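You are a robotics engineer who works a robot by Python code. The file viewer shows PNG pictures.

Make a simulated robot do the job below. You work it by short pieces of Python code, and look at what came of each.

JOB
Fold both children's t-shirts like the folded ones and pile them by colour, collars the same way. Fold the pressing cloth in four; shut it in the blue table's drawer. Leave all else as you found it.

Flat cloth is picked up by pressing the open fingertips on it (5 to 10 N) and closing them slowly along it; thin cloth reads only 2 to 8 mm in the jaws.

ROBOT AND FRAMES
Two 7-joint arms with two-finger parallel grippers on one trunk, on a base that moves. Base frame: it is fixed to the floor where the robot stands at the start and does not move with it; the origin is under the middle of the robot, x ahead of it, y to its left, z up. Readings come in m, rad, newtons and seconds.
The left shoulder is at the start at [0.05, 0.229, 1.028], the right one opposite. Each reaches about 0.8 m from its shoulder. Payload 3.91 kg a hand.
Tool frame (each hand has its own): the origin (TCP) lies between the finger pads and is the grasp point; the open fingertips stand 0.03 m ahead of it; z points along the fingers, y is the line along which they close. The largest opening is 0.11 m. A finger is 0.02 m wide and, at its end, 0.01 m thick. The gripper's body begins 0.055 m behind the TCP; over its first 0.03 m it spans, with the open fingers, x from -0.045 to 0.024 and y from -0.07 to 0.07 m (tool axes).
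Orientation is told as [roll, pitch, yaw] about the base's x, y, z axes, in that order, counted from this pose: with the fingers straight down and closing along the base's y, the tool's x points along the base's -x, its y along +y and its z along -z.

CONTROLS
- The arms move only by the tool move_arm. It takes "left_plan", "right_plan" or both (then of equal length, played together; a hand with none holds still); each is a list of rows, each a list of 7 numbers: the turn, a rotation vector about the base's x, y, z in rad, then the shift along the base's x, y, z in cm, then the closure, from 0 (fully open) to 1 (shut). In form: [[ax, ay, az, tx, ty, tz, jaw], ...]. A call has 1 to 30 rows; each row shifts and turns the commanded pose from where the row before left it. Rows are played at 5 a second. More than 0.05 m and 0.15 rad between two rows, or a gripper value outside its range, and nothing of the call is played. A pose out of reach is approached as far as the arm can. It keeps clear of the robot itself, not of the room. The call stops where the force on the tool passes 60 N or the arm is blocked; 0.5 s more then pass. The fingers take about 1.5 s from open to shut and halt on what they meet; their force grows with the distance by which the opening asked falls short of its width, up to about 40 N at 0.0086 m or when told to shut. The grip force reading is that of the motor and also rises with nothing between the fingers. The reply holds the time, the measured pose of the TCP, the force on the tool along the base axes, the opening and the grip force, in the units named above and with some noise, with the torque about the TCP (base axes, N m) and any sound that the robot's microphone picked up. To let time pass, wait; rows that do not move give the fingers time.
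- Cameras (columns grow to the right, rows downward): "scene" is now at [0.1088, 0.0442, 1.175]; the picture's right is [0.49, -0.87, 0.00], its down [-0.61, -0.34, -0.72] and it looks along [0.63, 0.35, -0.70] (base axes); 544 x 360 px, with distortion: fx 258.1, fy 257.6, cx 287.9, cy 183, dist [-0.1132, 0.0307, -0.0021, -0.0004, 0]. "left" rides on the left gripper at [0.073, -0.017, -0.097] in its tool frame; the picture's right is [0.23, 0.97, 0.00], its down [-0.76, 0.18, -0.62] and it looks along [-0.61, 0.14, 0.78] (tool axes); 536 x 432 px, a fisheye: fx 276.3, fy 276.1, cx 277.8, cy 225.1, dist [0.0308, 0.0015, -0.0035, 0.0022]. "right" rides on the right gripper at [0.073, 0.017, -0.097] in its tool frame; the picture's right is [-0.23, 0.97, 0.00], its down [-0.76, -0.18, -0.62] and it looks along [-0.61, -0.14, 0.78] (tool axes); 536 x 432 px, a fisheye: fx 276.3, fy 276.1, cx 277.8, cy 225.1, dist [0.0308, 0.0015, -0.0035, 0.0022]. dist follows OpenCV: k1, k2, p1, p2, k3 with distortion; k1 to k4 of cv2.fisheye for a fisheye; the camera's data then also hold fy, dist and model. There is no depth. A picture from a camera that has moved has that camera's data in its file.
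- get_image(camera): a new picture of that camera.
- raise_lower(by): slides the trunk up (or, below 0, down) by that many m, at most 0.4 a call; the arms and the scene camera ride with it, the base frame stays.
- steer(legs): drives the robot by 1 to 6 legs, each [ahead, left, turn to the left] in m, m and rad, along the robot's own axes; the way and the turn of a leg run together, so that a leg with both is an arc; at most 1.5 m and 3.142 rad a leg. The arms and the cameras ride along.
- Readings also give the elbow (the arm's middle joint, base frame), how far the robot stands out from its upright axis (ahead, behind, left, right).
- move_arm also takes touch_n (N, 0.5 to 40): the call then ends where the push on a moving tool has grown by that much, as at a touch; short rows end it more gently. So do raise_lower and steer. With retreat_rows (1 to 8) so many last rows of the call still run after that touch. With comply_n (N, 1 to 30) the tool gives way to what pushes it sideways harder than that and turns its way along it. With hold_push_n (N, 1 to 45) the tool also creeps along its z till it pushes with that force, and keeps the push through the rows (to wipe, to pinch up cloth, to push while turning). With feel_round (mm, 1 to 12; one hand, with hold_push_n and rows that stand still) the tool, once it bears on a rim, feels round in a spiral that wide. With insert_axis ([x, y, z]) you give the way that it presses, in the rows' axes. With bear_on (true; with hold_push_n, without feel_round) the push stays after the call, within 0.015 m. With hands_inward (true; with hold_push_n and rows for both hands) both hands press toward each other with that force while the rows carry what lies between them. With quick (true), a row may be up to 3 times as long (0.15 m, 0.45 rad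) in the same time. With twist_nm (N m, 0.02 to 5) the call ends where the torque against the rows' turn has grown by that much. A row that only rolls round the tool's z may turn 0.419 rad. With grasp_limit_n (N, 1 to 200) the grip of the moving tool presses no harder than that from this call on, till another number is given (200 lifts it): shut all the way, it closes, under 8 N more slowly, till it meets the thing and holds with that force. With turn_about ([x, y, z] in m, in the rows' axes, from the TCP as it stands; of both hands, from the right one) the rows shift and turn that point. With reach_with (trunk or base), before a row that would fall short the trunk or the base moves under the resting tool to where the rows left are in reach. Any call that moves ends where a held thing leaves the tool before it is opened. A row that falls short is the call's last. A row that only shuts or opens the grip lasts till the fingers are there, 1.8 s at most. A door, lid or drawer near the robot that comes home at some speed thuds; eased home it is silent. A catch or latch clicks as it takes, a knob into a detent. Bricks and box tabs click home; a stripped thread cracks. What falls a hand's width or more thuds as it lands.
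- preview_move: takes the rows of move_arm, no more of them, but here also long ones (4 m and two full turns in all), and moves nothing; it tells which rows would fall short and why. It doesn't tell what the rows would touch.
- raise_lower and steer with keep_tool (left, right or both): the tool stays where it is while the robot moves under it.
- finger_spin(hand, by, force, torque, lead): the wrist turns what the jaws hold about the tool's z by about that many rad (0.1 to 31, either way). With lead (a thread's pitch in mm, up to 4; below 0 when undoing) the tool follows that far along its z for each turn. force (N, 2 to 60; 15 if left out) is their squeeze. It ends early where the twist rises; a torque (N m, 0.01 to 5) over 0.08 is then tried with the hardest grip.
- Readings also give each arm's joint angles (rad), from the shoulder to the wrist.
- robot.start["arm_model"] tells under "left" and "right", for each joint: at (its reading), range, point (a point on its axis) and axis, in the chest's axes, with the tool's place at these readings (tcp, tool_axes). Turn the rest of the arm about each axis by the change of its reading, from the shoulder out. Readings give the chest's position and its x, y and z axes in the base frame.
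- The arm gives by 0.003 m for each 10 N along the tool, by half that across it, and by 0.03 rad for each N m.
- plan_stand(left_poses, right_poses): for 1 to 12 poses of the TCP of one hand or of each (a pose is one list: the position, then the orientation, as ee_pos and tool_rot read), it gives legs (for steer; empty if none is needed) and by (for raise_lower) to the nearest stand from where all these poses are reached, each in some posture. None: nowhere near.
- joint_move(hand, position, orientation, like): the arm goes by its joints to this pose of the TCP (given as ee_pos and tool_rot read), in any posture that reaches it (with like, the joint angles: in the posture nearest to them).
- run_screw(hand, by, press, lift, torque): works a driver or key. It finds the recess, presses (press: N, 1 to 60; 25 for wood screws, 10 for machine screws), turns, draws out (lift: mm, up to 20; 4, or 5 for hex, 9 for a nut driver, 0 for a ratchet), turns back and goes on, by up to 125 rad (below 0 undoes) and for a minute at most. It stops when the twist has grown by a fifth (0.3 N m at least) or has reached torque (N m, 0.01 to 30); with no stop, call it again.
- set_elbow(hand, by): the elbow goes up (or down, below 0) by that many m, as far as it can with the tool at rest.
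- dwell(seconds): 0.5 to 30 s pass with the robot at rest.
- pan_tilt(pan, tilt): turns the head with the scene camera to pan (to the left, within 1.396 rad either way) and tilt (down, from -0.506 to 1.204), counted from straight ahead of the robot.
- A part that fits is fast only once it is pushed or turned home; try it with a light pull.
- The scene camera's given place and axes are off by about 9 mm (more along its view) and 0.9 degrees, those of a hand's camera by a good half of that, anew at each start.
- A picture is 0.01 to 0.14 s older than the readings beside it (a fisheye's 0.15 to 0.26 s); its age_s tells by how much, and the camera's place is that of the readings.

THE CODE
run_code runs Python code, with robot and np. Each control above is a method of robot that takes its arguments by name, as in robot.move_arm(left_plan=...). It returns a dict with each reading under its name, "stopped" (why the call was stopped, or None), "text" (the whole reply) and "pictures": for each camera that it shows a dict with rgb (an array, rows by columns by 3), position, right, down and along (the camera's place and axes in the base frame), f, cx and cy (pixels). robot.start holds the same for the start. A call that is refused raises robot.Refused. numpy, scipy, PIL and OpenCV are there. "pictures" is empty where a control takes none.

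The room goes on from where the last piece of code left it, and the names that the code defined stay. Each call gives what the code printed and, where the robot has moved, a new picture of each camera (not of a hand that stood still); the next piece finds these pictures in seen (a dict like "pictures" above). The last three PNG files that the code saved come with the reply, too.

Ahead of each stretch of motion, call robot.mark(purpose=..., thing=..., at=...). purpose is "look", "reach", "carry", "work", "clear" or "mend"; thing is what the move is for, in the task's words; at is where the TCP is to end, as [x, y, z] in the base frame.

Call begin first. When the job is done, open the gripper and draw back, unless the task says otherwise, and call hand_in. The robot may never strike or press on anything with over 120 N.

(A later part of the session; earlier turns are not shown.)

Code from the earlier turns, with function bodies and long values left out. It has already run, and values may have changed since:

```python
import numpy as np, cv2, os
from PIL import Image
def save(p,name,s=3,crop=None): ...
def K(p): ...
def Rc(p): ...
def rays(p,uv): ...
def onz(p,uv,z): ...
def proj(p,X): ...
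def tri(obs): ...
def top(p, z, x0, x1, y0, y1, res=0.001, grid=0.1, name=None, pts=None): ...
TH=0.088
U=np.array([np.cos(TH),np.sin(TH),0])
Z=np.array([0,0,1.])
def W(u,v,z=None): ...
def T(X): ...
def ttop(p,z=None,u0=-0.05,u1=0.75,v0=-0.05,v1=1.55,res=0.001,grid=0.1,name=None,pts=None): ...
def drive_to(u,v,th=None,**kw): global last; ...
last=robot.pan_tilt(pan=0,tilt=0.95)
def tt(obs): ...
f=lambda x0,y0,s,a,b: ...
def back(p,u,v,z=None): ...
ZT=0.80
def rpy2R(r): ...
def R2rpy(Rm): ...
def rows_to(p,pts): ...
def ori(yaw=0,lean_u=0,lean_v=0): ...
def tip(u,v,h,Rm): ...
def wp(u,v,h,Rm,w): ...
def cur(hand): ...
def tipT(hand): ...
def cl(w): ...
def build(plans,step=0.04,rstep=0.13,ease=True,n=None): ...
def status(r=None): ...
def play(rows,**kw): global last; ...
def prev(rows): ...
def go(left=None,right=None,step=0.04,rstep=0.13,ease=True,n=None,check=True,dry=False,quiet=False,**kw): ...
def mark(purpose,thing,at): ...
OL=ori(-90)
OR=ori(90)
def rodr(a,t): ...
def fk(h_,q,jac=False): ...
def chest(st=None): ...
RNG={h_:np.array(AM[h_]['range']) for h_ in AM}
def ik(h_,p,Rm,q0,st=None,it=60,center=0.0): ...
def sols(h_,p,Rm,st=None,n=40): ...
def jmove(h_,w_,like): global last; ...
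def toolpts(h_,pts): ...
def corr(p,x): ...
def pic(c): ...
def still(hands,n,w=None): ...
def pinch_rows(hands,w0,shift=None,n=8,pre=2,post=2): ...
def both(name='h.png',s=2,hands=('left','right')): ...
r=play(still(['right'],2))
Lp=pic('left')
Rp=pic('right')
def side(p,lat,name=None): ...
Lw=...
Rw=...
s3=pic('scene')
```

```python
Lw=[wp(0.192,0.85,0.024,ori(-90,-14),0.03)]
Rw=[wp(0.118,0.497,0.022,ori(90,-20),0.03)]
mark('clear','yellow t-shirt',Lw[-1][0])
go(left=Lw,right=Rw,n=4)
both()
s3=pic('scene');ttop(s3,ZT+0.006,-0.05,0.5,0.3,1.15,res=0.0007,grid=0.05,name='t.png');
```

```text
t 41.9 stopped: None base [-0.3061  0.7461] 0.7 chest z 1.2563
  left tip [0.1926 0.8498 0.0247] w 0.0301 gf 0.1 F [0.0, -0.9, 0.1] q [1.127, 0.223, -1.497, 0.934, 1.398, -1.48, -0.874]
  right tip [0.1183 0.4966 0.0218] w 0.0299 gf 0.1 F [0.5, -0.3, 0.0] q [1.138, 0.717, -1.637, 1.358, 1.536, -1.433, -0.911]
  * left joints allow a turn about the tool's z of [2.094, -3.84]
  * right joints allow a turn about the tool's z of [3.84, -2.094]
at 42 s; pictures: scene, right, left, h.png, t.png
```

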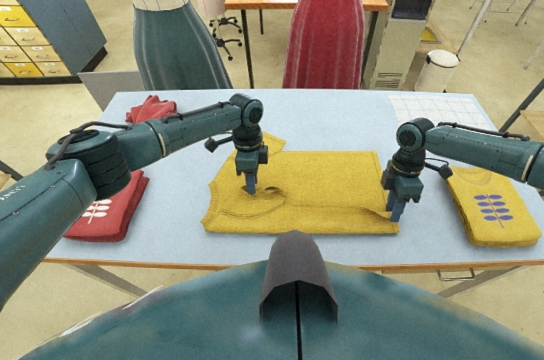

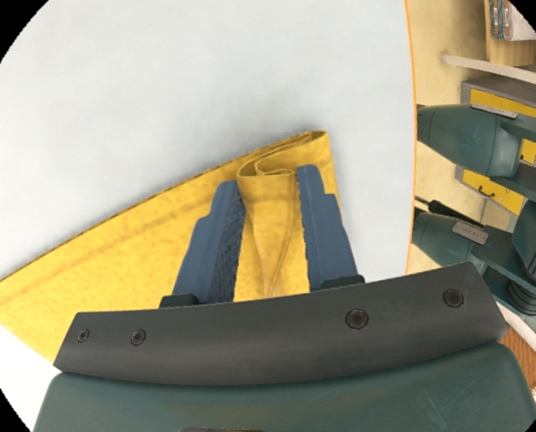

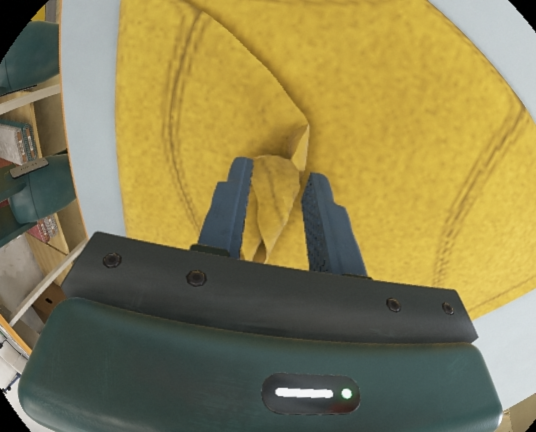

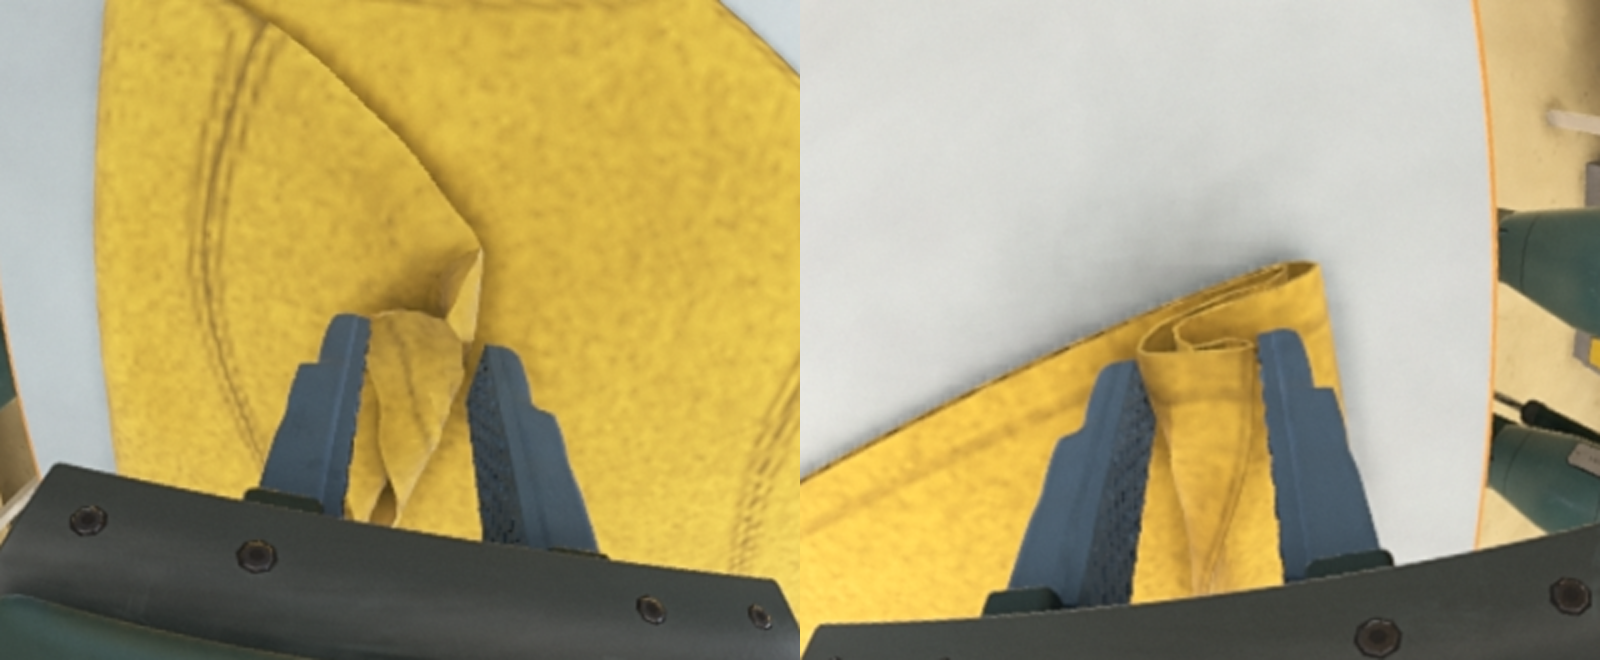

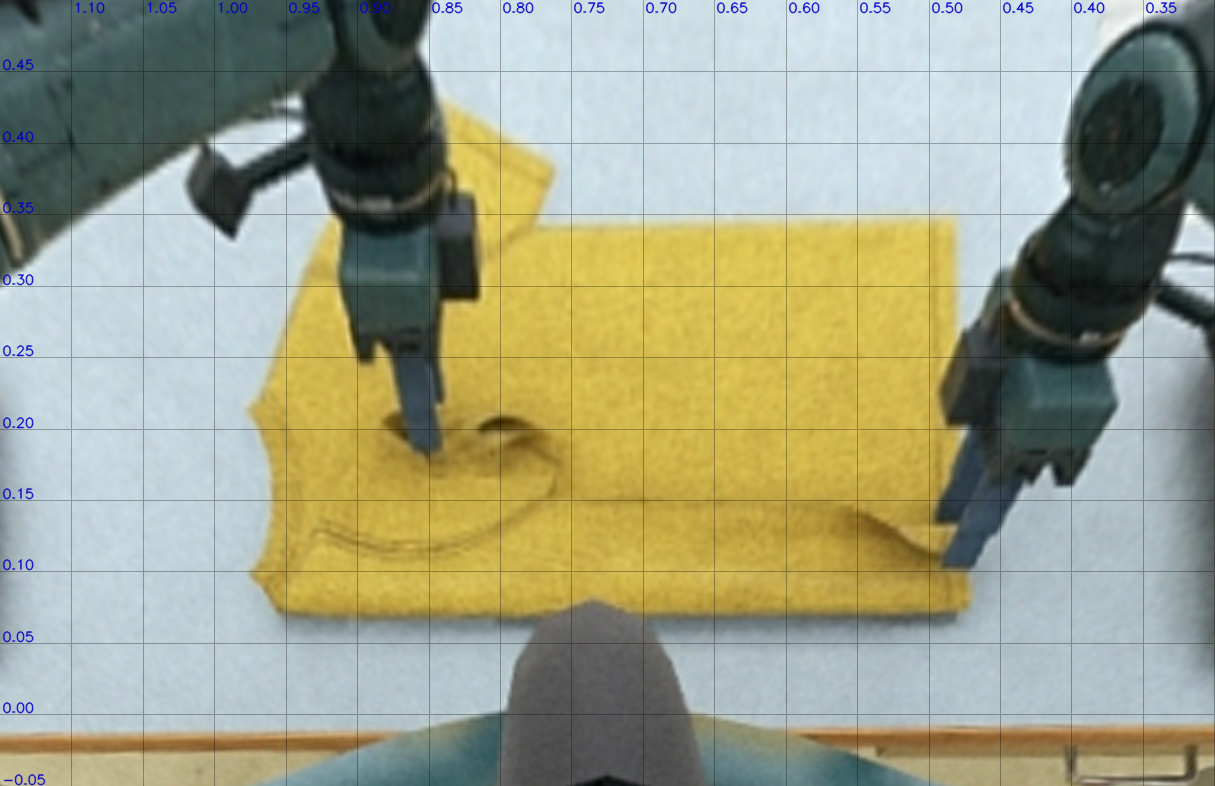

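```python
def stand_now():
    x,y,h=last['robot x, y, heading']; q=T([x,y,0]); return (q[0],q[1],np.degrees(h-TH),last['chest position'][2])
def ride(w_,st_to,st_from=None):
    """the pose now that rides to w_ when the robot goes to st_to"""
    c1,R1=chest(st_to); c0,R0_=chest(st_from or stand_now()); M=R0_@R1.T
    return (c0+M@(w_[0]-c1),M@w_[1],w_[2])
def reach(h_,w_,st=None,q0=None):
    q,e,el=ik(h_,w_[0],w_[1],q0 if q0 is not None else last[h_+'_joint angles'],st,center=0.2); lo,hi=RNG[h_].T
    return 'err %.4f q %s margin %.2f'%(e,np.round(q,2),np.minimum(q-lo,hi-q).min())
ST=(-0.20,0.68,-6,1.15)
for h_,w_ in (('left',wp(0.405,0.852,0,OL,0)),('right',wp(0.32,0.497,0,OR,0)),('left',wp(0.13,0.852,0.02,ori(-90,30),0)),('right',wp(0.21,0.497,0.02,ori(90,30),0))): print(h_,reach(h_,w_,ST))
hl=ride(wp(0.40,0.852,0.06,OL,0.04),ST); hr=ride(wp(0.315,0.497,0.06,OR,0.04),ST)
print(T(hl[0]),T(hr[0]))
Lw=[wp(0.228,0.85,0.036,ori(-90,-4),0.04),hl]
Rw=[wp(0.16,0.497,0.032,ori(90,-8),0.04),hr]
mark('reach','yellow t-shirt, far sleeve and hem corner',tip(0.40,0.852,0.06,OL))
go(left=Lw,right=Rw,step=0.03)
s3=pic('scene');ttop(s3,ZT+0.006,-0.05,0.5,0.3,1.15,res=0.0007,grid=0.05,name='t.png');
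```

```text
left err 0.0000 q [ 1.27  0.52 -1.45  1.04  1.36 -1.42 -0.94] margin 0.59
right err 0.0000 q [ 1.31  0.43 -1.57  1.28  1.37 -1.4  -0.81] margin 0.60
left err 0.0413 q [ 0.76  1.08 -1.5   2.49  0.3  -1.57  0.04] margin 0.02
right err 0.0000 q [ 1.14  0.82 -1.62  2.2   0.59 -1.34 -0.16] margin 0.31
[0.2698 0.9868 0.9963] [0.2267 0.6243 0.9963]
t 44.5 stopped: None base [-0.3061  0.7461] 0.7 chest z 1.2567
  left tip [0.27   0.987  0.1661] w 0.041 gf 0.1 F [-0.1, -0.3, 0.0] q [1.351, 0.578, -1.41, 1.164, 1.388, -1.531, -0.894]
  right tip [0.2264 0.624  0.1661] w 0.0389 gf 0.0 F [0.0, -0.3, 0.1] q [1.407, 0.471, -1.541, 1.381, 1.436, -1.501, -0.764]
  * left joints allow a turn about the tool's z of [2.094, -3.84]
  * right joints allow a turn about the tool's z of [3.84, -2.094]
at 44 s; pictures: scene, right, left, t.png
```

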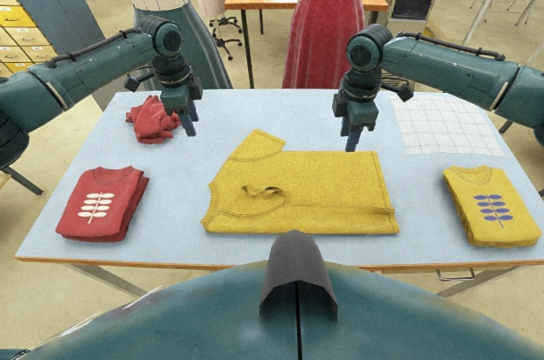

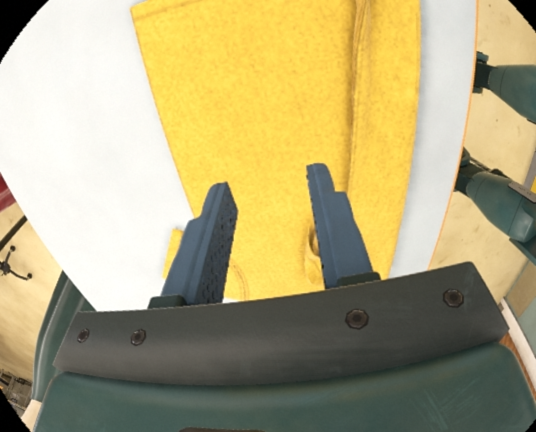

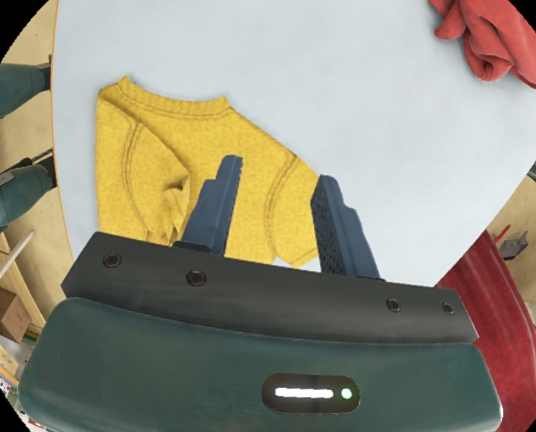

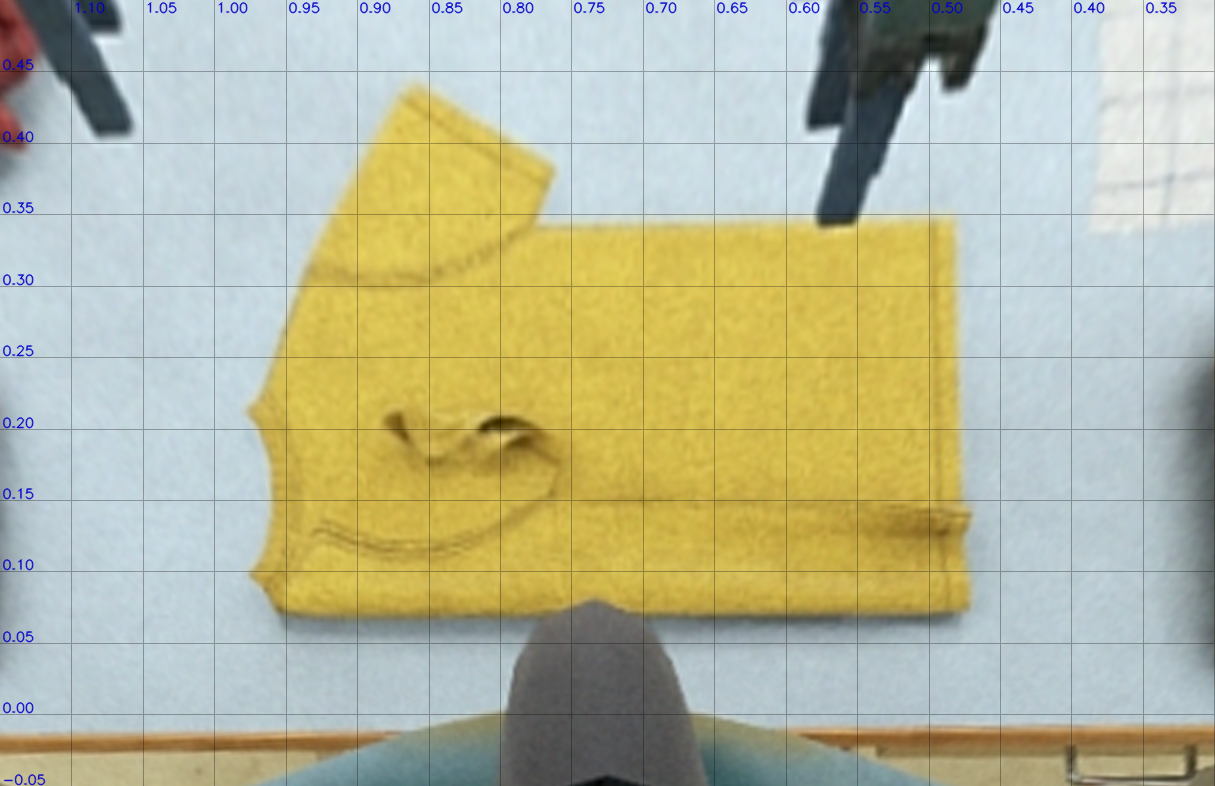

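```python
Lp=pic('left');Rp=pic('right')
save(Lp,'l.png',7,(85,60,245,260));save(Rp,'r.png',4,(220,0,440,300));save(s3,'s.png',8,(190,165,410,245))
```

```text
at 44 s; pictures: l.png, r.png, s.png
```

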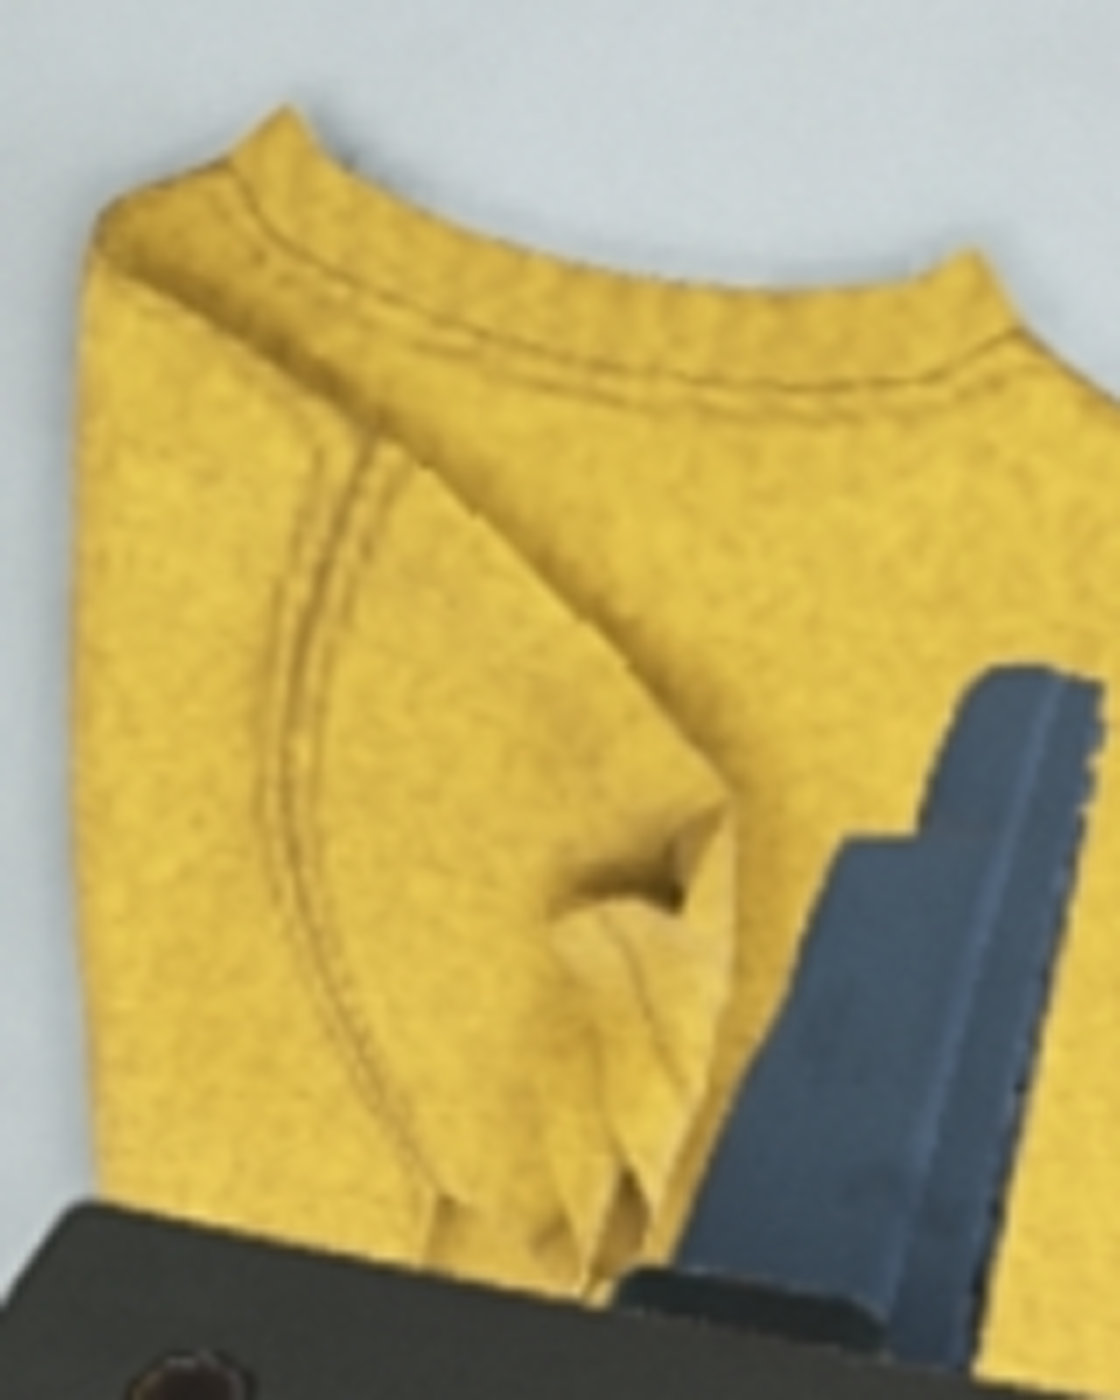

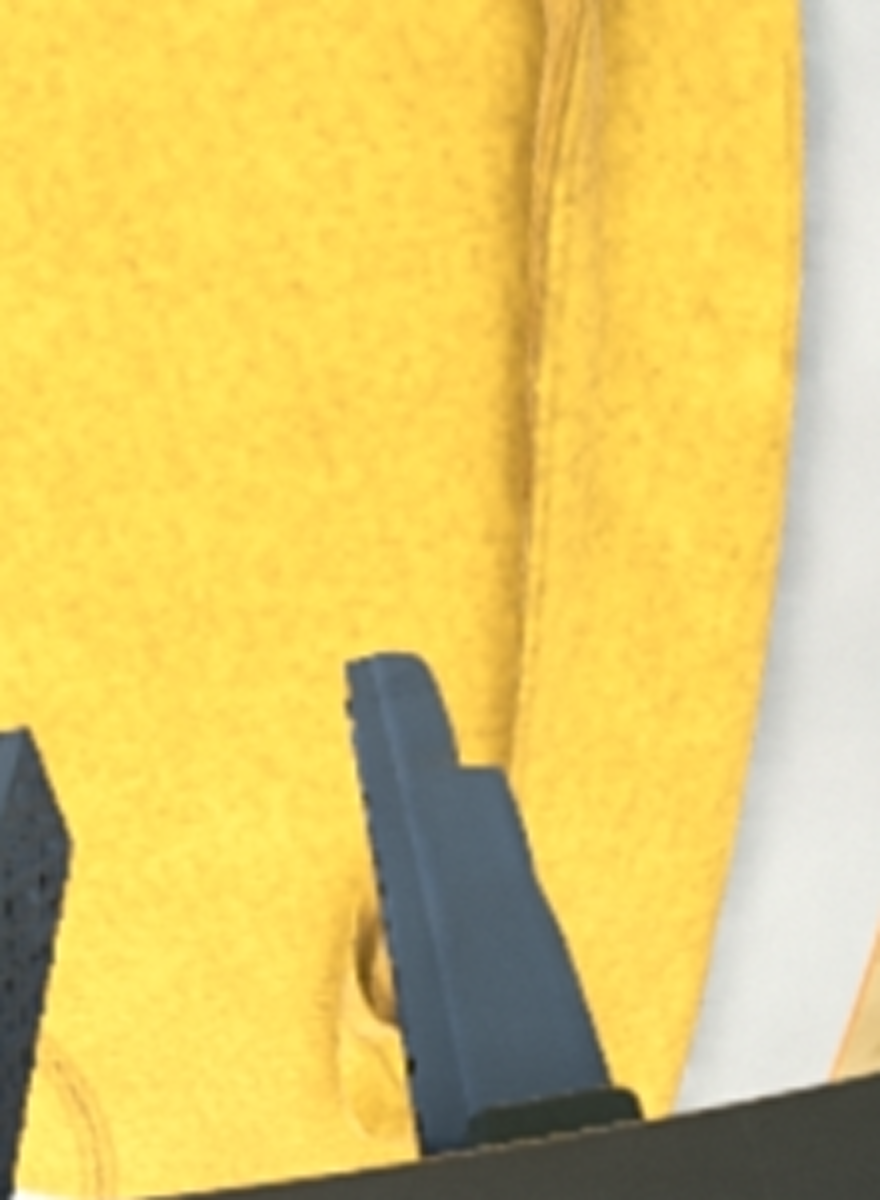

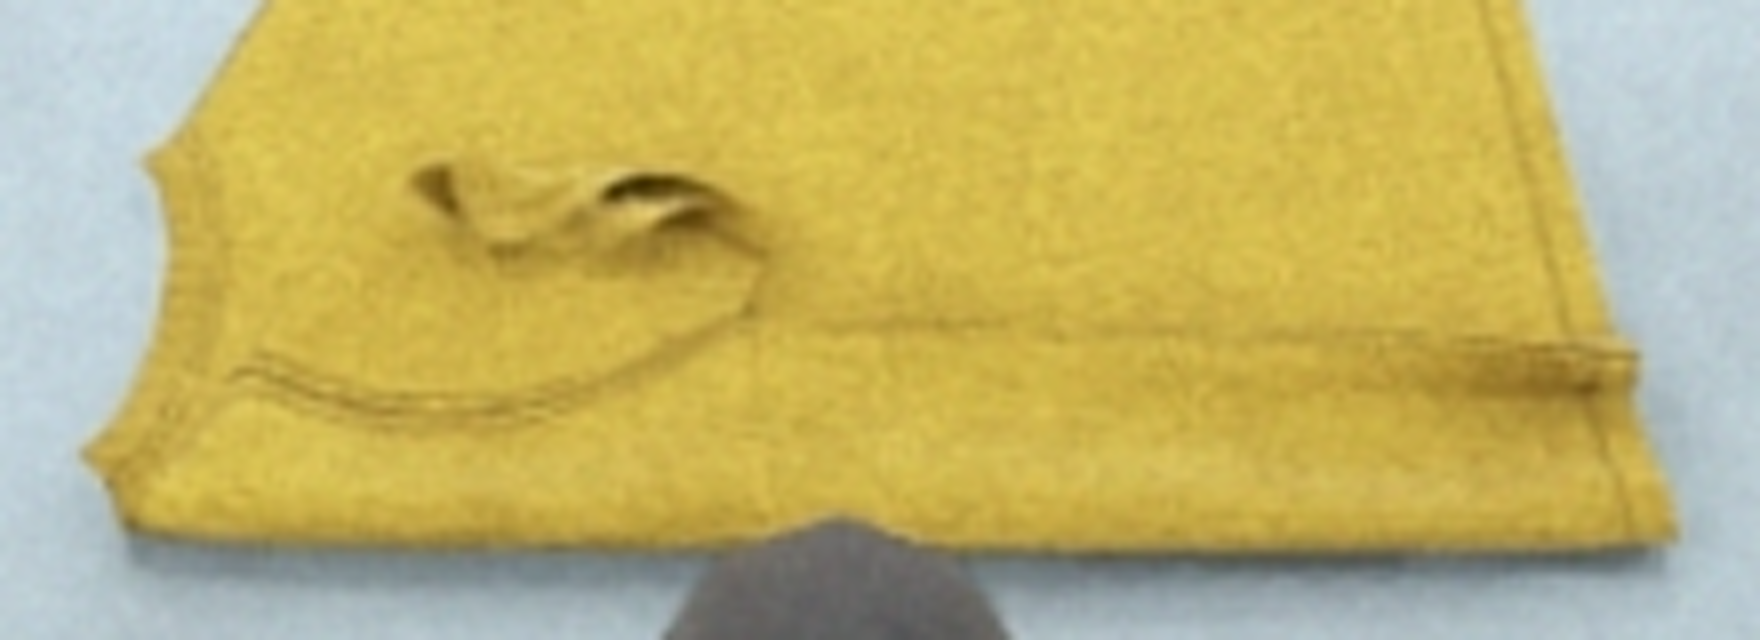

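```python
mark('reach','yellow t-shirt, far sleeve and hem corner',tip(0.40,0.852,0.06,OL))
drive_to(ST[0],ST[1],TH+np.radians(ST[2]))
def trunk(z,**kw):
    global last
    last=robot.raise_lower(by=float(z-last['chest position'][2]),**kw); return last
trunk(1.15); status()
Lp=pic('left');Rp=pic('right');s3=pic('scene')
a=ttop(Lp,ZT+0.003,0.0,0.5,0.65,1.05,res=0.0006,grid=0.05);b=ttop(Rp,ZT+0.003,0.0,0.5,0.35,0.75,res=0.0006,grid=0.05)
Image.fromarray(np.hstack([a[:830],b[:830]])).save('t.png')
```

```text
[0.10912403346809633, -0.06113626348687795, -0.11671975511965979] None [-0.1996  0.6754  0.    ] -0.012
t 48.1 stopped: None base [-0.1993  0.6752] -5.7 chest z 1.1512
  left tip [0.4003 0.853  0.0596] w 0.041 gf 0.0 F [-0.3, 0.3, -0.1] q [1.347, 0.578, -1.407, 1.164, 1.384, -1.531, -0.894]
  right tip [0.3163 0.4978 0.0602] w 0.0389 gf 0.0 F [-0.1, -0.5, 0.3] q [1.401, 0.469, -1.536, 1.379, 1.433, -1.503, -0.764]
at 48 s; pictures: scene, right, left, t.png
```

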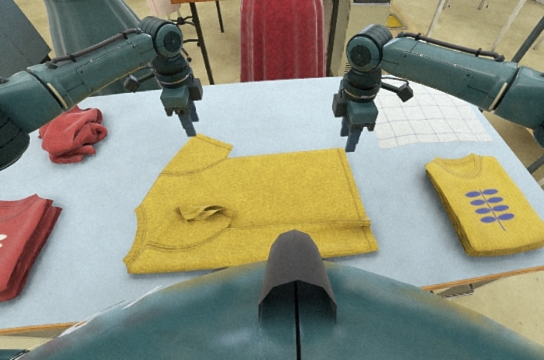

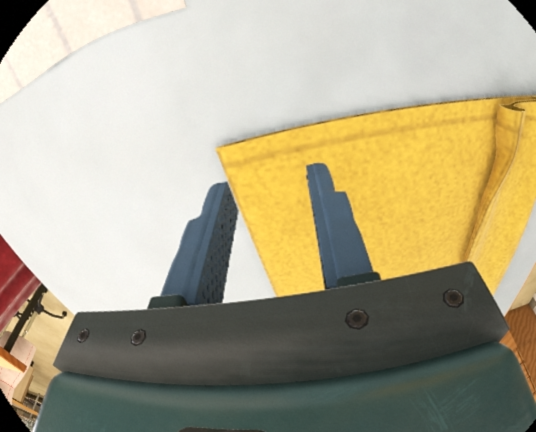

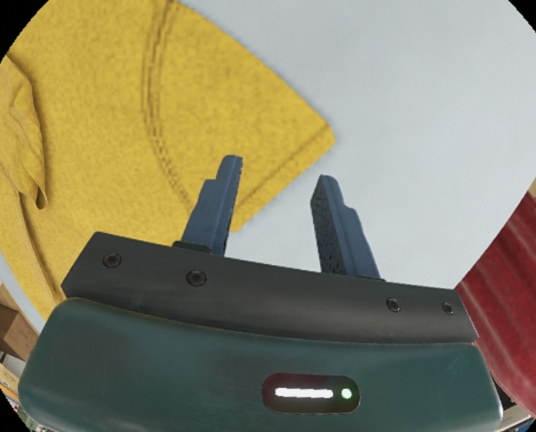

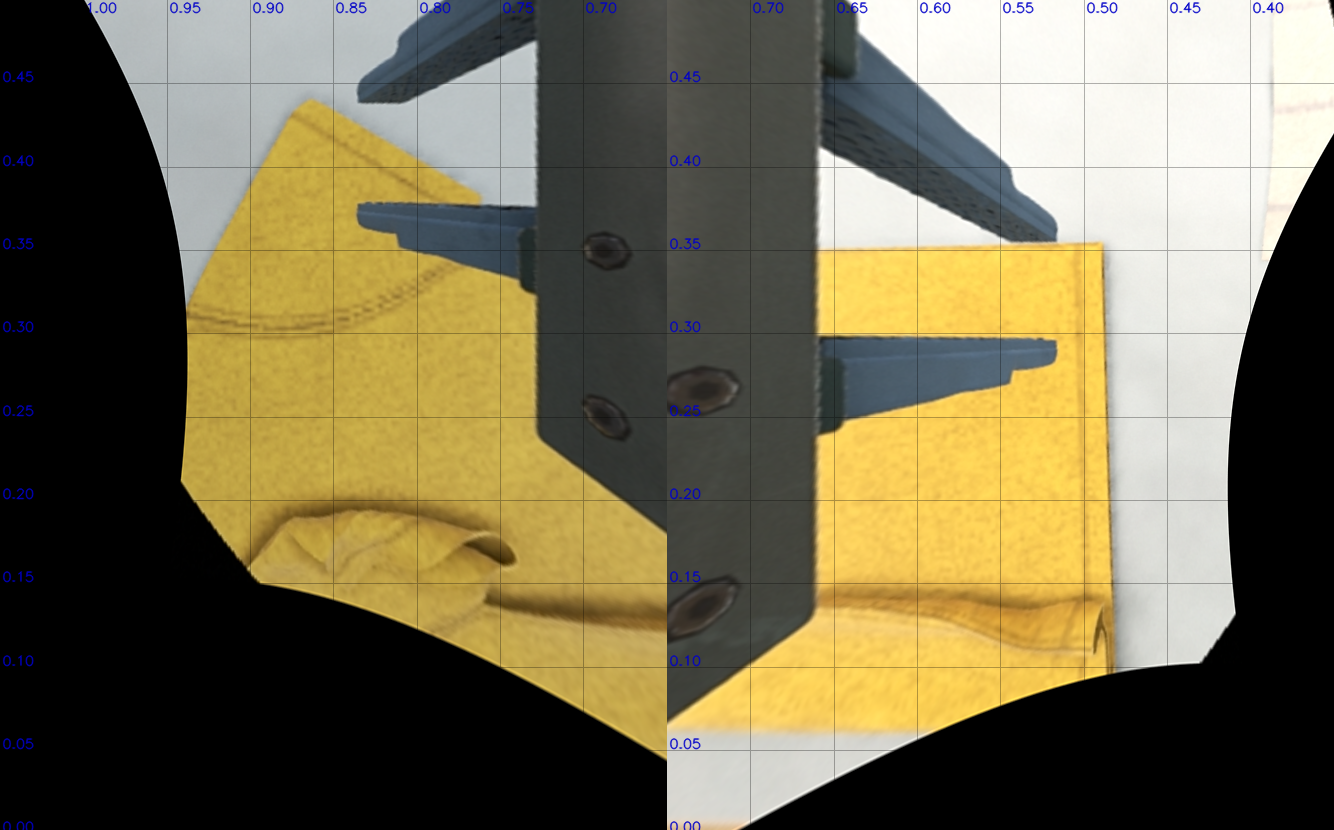

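```python
OP=0.028
Lw=[wp(0.17,0.845,0.06,OL,OP),wp(0.128,0.845,0.025,OL,OP),wp(0.13,0.845,0.0105,OL,OP)]
Rw=[wp(0.14,0.503,0.06,OR,OP),wp(0.098,0.503,0.03,OR,OP),wp(0.10,0.503,0.016,OR,OP)]
mark('work','smooth the folded side of the yellow t-shirt',tip(0.24,0.845,0.01,OL))
go(left=Lw,right=Rw,step=0.04,quiet=True)
Lw=[wp(0.18,0.845,0.010,OL,OP),wp(0.25,0.845,0.009,OL,OP),wp(0.33,0.852,0.035,OL,OP),wp(0.411,0.858,0.018,OL,OP)]
Rw=[wp(0.125,0.503,0.012,OR,OP),wp(0.175,0.503,0.008,OR,OP),wp(0.25,0.503,0.035,OR,OP),wp(0.333,0.504,0.018,OR,OP)]
go(left=Lw,right=Rw,step=0.022)
both()
s3=pic('scene');ttop(s3,ZT+0.006,-0.05,0.5,0.3,1.15,res=0.0007,grid=0.05,name='t.png');
```

```text
t 54.0 stopped: None base [-0.1993  0.6752] -5.7 chest z 1.15
  left tip [0.4115 0.8572 0.0183] w 0.0292 gf 0.1 F [-0.1, -0.2, -0.1] q [1.292, 0.531, -1.419, 1.044, 1.363, -1.454, -0.963]
  right tip [0.3337 0.504  0.018 ] w 0.029 gf 0.1 F [-0.3, -0.4, 0.2] q [1.342, 0.394, -1.557, 1.234, 1.396, -1.433, -0.822]
  * left joints allow a turn about the tool's z of [1.92, -4.014]
  * right joints allow a turn about the tool's z of [3.84, -2.094]
at 54 s; pictures: scene, right, left, h.png, t.png
```

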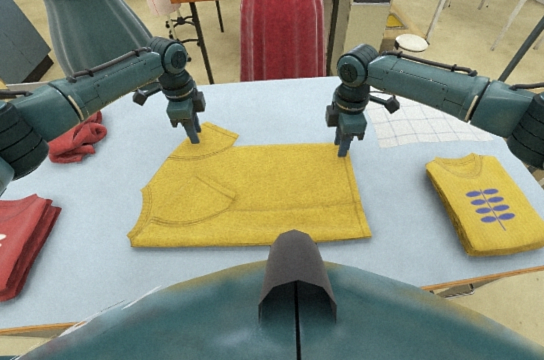

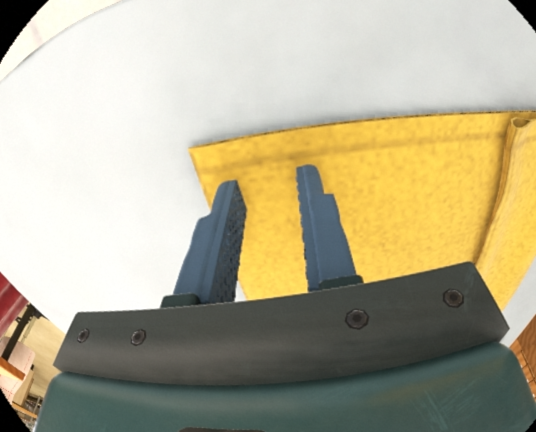

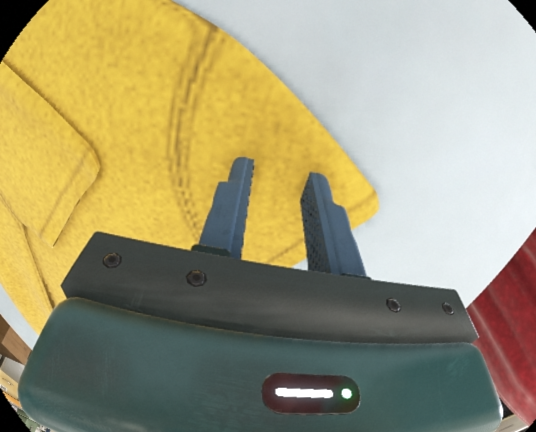

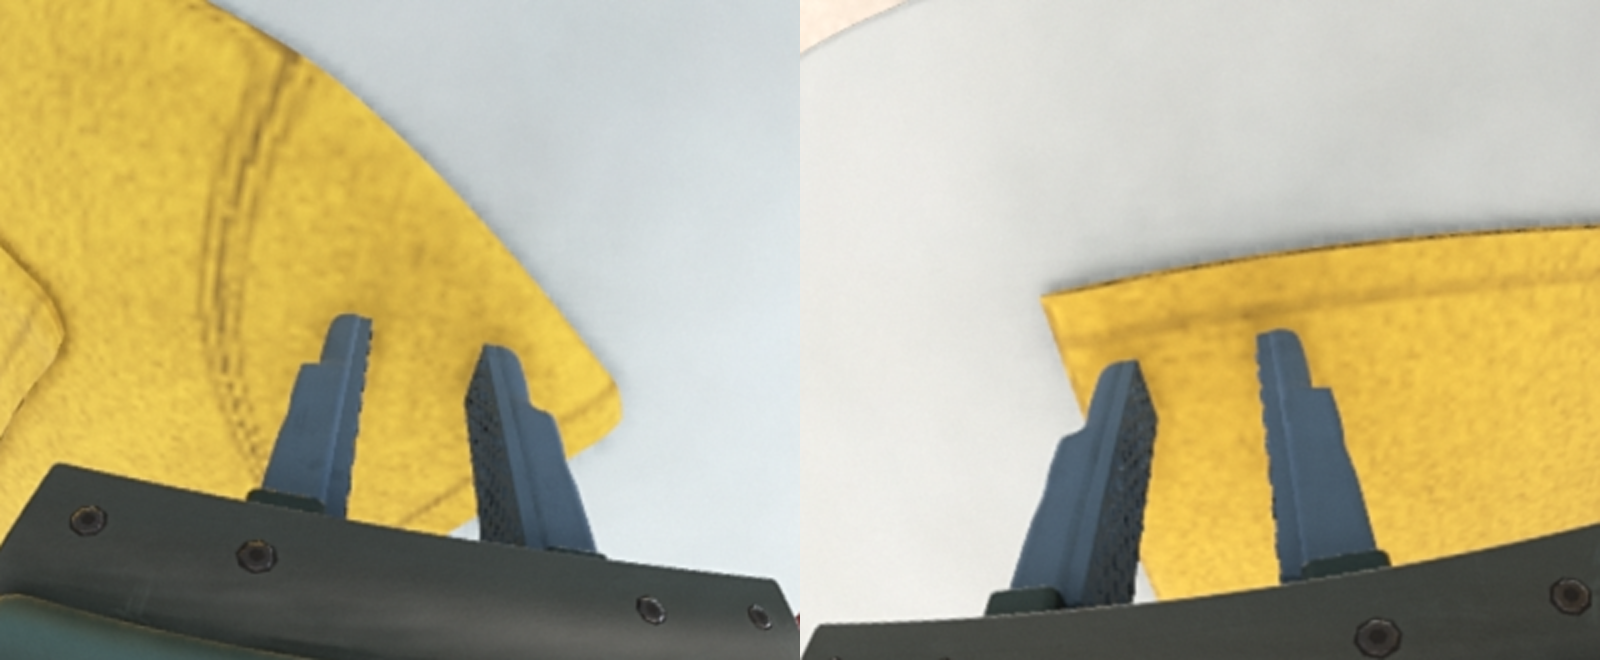

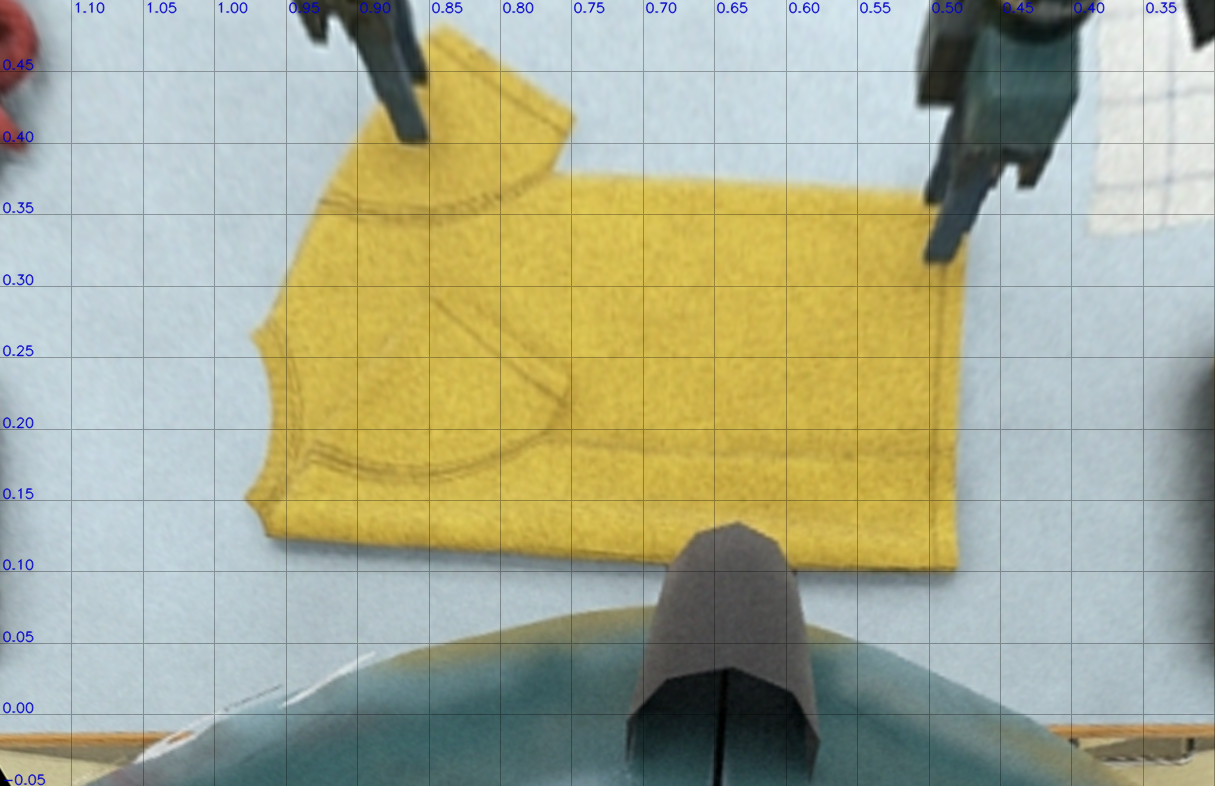

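```python
Lp=pic('left');Rp=pic('right')
a=ttop(Lp,ZT+0.003,0.1,0.55,0.7,1.0,res=0.0005,grid=0.02);b=ttop(Rp,ZT+0.003,0.05,0.5,0.4,0.7,res=0.0005,grid=0.02)
Image.fromarray(np.hstack([a[:890],b[:890]])).save('t.png')
for ln in (0,4,8): print(ln,reach('left',wp(0.455,0.84,0.004,ori(-90,ln),0)), go(left=[wp(0.455,0.84,0.01,ori(-90,ln),OP)],dry=True))
```

```text
3 every row is in reach
0 err 0.0000 q [ 1.31  0.28 -1.39  0.58  1.34 -1.42 -1.17] margin 0.54 every row is in reach
3 every row is in reach
4 err 0.0000 q [ 1.29  0.36 -1.4   0.76  1.31 -1.37 -1.07] margin 0.64 every row is in reach
3 every row is in reach
8 err 0.0000 q [ 1.27  0.43 -1.41  0.9   1.26 -1.32 -0.99] margin 0.69 every row is in reach
at 54 s; pictures: scene, t.png
```

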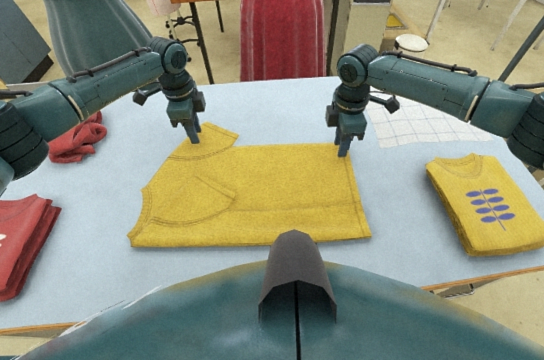

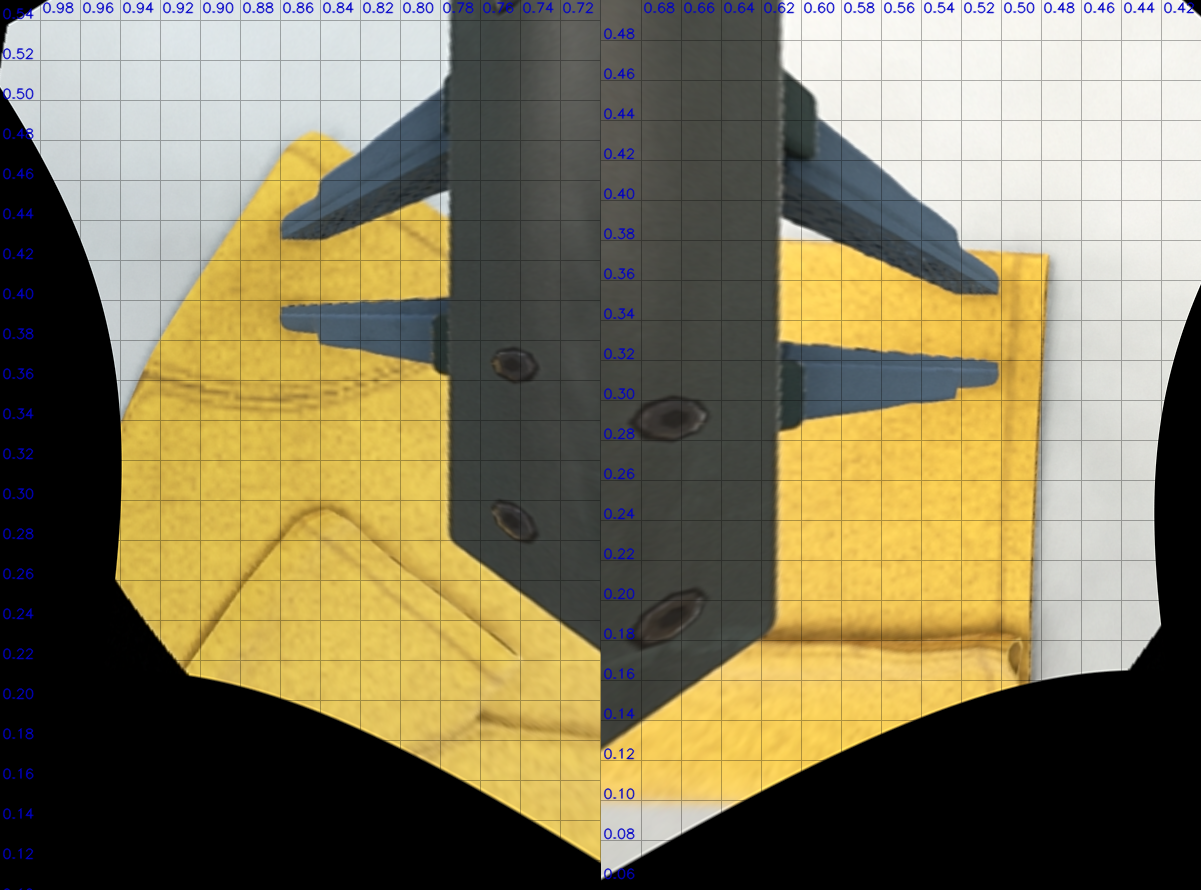

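```python
OL2=ori(-93);OR2=ori(87)
mark('reach','yellow t-shirt, far sleeve and hem corner',tip(0.4535,0.842,0,OL2))
go(left=[wp(0.4535,0.842,0.010,OL2,OP)],right=[wp(0.352,0.492,0.009,OR2,OP)],quiet=True)
mark('work','pinch the yellow t-shirt',tip(0.44,0.842,0,OL2))
def pinch(hands,w0,shift=None,F=7,n=6,pre=5):
    r=play(pinch_rows(hands,w0,shift,n=n,pre=pre,post=1),hold_push_n=F); status(); return r
pinch(['left','right'],OP,{'left':-0.012*U,'right':-0.012*U})
both()
```

```text
t 57.8 stopped: None base [-0.1993  0.6752] -5.7 chest z 1.15
  left tip [0.4426 0.8418 0.0039] w 0.0035 gf 9.0 F [1.4, -0.2, 7.1] q [1.295, 0.351, -1.408, 0.731, 1.34, -1.421, -1.147]
  right tip [0.3404 0.4925 0.0036] w 0.0055 gf 5.7 F [1.6, 0.1, 6.9] q [1.312, 0.398, -1.55, 1.189, 1.374, -1.4, -0.817]
  * left joints allow a turn about the tool's z of [1.745, -4.189]
  * right joints allow a turn about the tool's z of [3.84, -2.094]
at 58 s; pictures: scene, right, left, h.png
```

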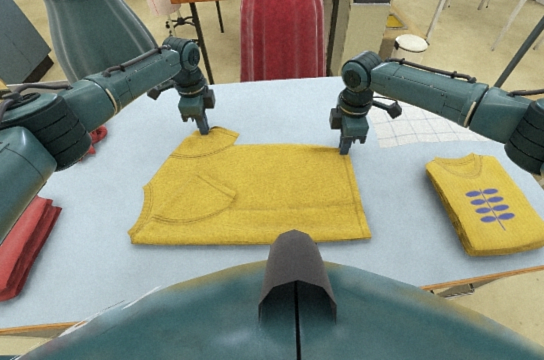

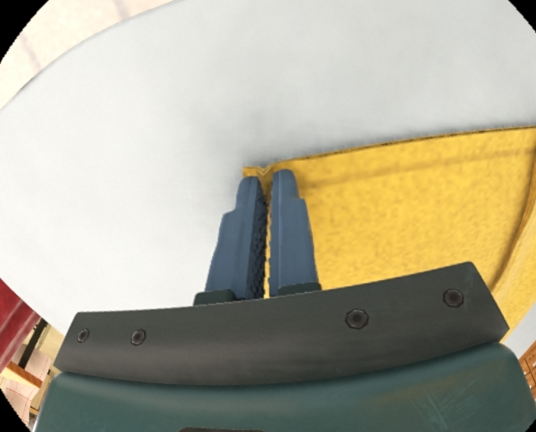

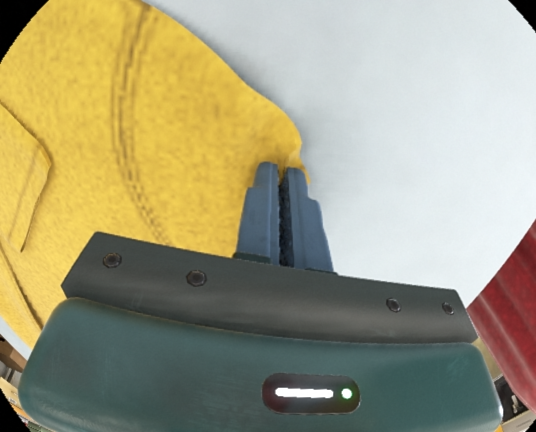

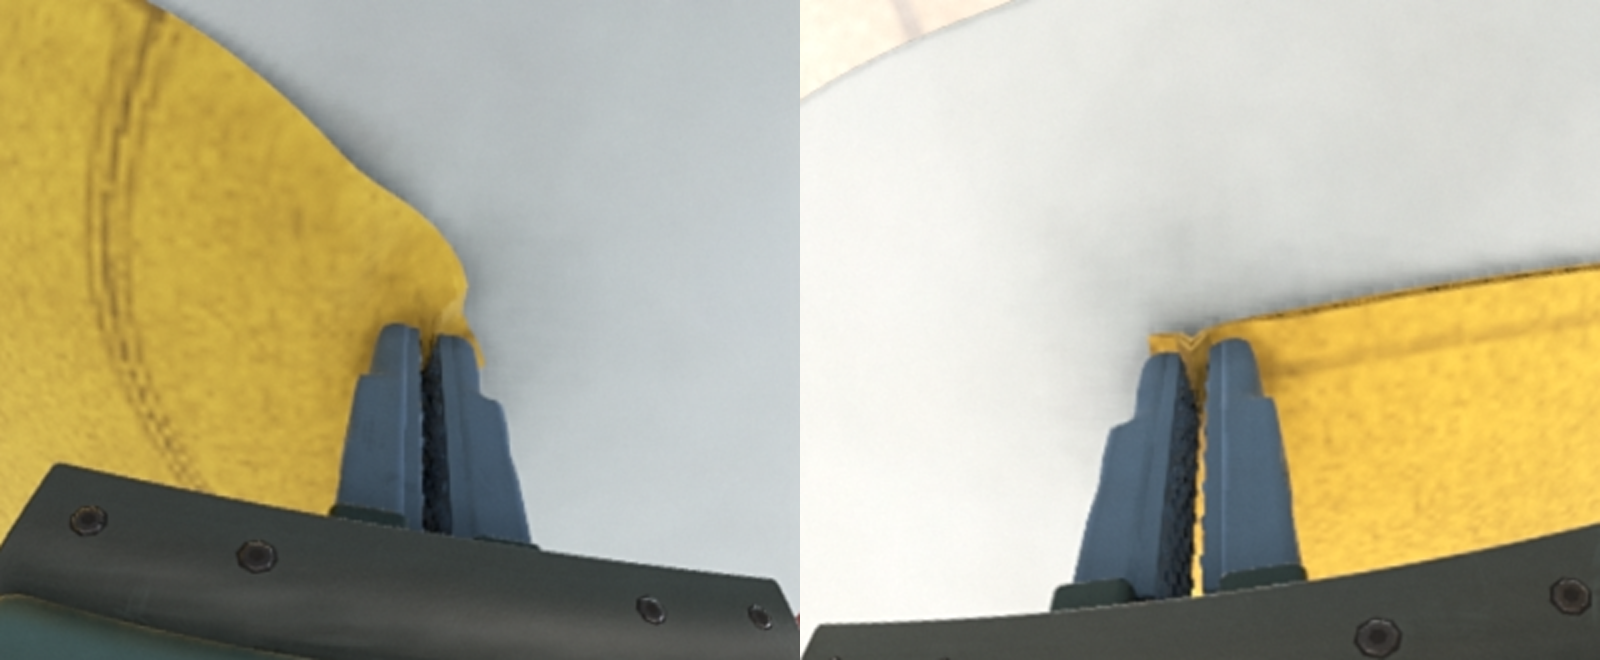

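```python
mark('work','fold the far side of the yellow t-shirt',tip(0.195,0.857,0.022,OL2))
def ease_up(hands,dz=0.003,n=3):
    rows={h_+'_plan':[[0,0,0,0,0,dz*100,1.0]]+[[0,0,0,0,0,0,1.0] for i in range(n-1)] for h_ in hands}
    r=play(rows); print([(r[h_+'_grip_width'],r[h_+'_grasp_force']) for h_ in hands]); return r
r=ease_up(['left','right'])
assert min(r['left_grip_width'],r['right_grip_width'])>0.0015
Lw=[wp(0.40,0.844,0.065,ori(-93,0),0),wp(0.315,0.85,0.115,ori(-93,8),0),wp(0.24,0.854,0.08,ori(-93,18),0),wp(0.195,0.857,0.024,ori(-93,24),0)]
Rw=[wp(0.326,0.493,0.028,ori(87,0),0),wp(0.292,0.495,0.045,ori(87,12),0),wp(0.264,0.496,0.036,ori(87,26),0),wp(0.250,0.497,0.019,ori(87,34),0)]
go(left=Lw,right=Rw,step=0.025)
both()
s3=pic('scene');ttop(s3,ZT+0.006,-0.05,0.5,0.3,1.15,res=0.0007,grid=0.05,name='t.png');
```

```text
[(0.0034, 8.2), (0.0055, 5.5)]
t 62.6 stopped: None base [-0.1993  0.6752] -5.7 chest z 1.1495
  left tip [0.1943 0.8572 0.0222] w 0.0032 gf 8.4 F [0.0, 0.1, -0.3] q [1.038, 1.077, -1.532, 2.375, 0.663, -1.403, -0.136]
  right tip [0.2503 0.4966 0.017 ] w 0.0053 gf 4.5 F [-0.3, 0.2, 0.3] q [1.192, 0.778, -1.679, 2.101, 0.546, -1.26, -0.093]
  * left joints allow a turn about the tool's z of [3.316, -4.538]
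  * right joints allow a turn about the tool's z of [4.363, -3.491]
at 63 s; pictures: scene, right, left, h.png, t.png
```

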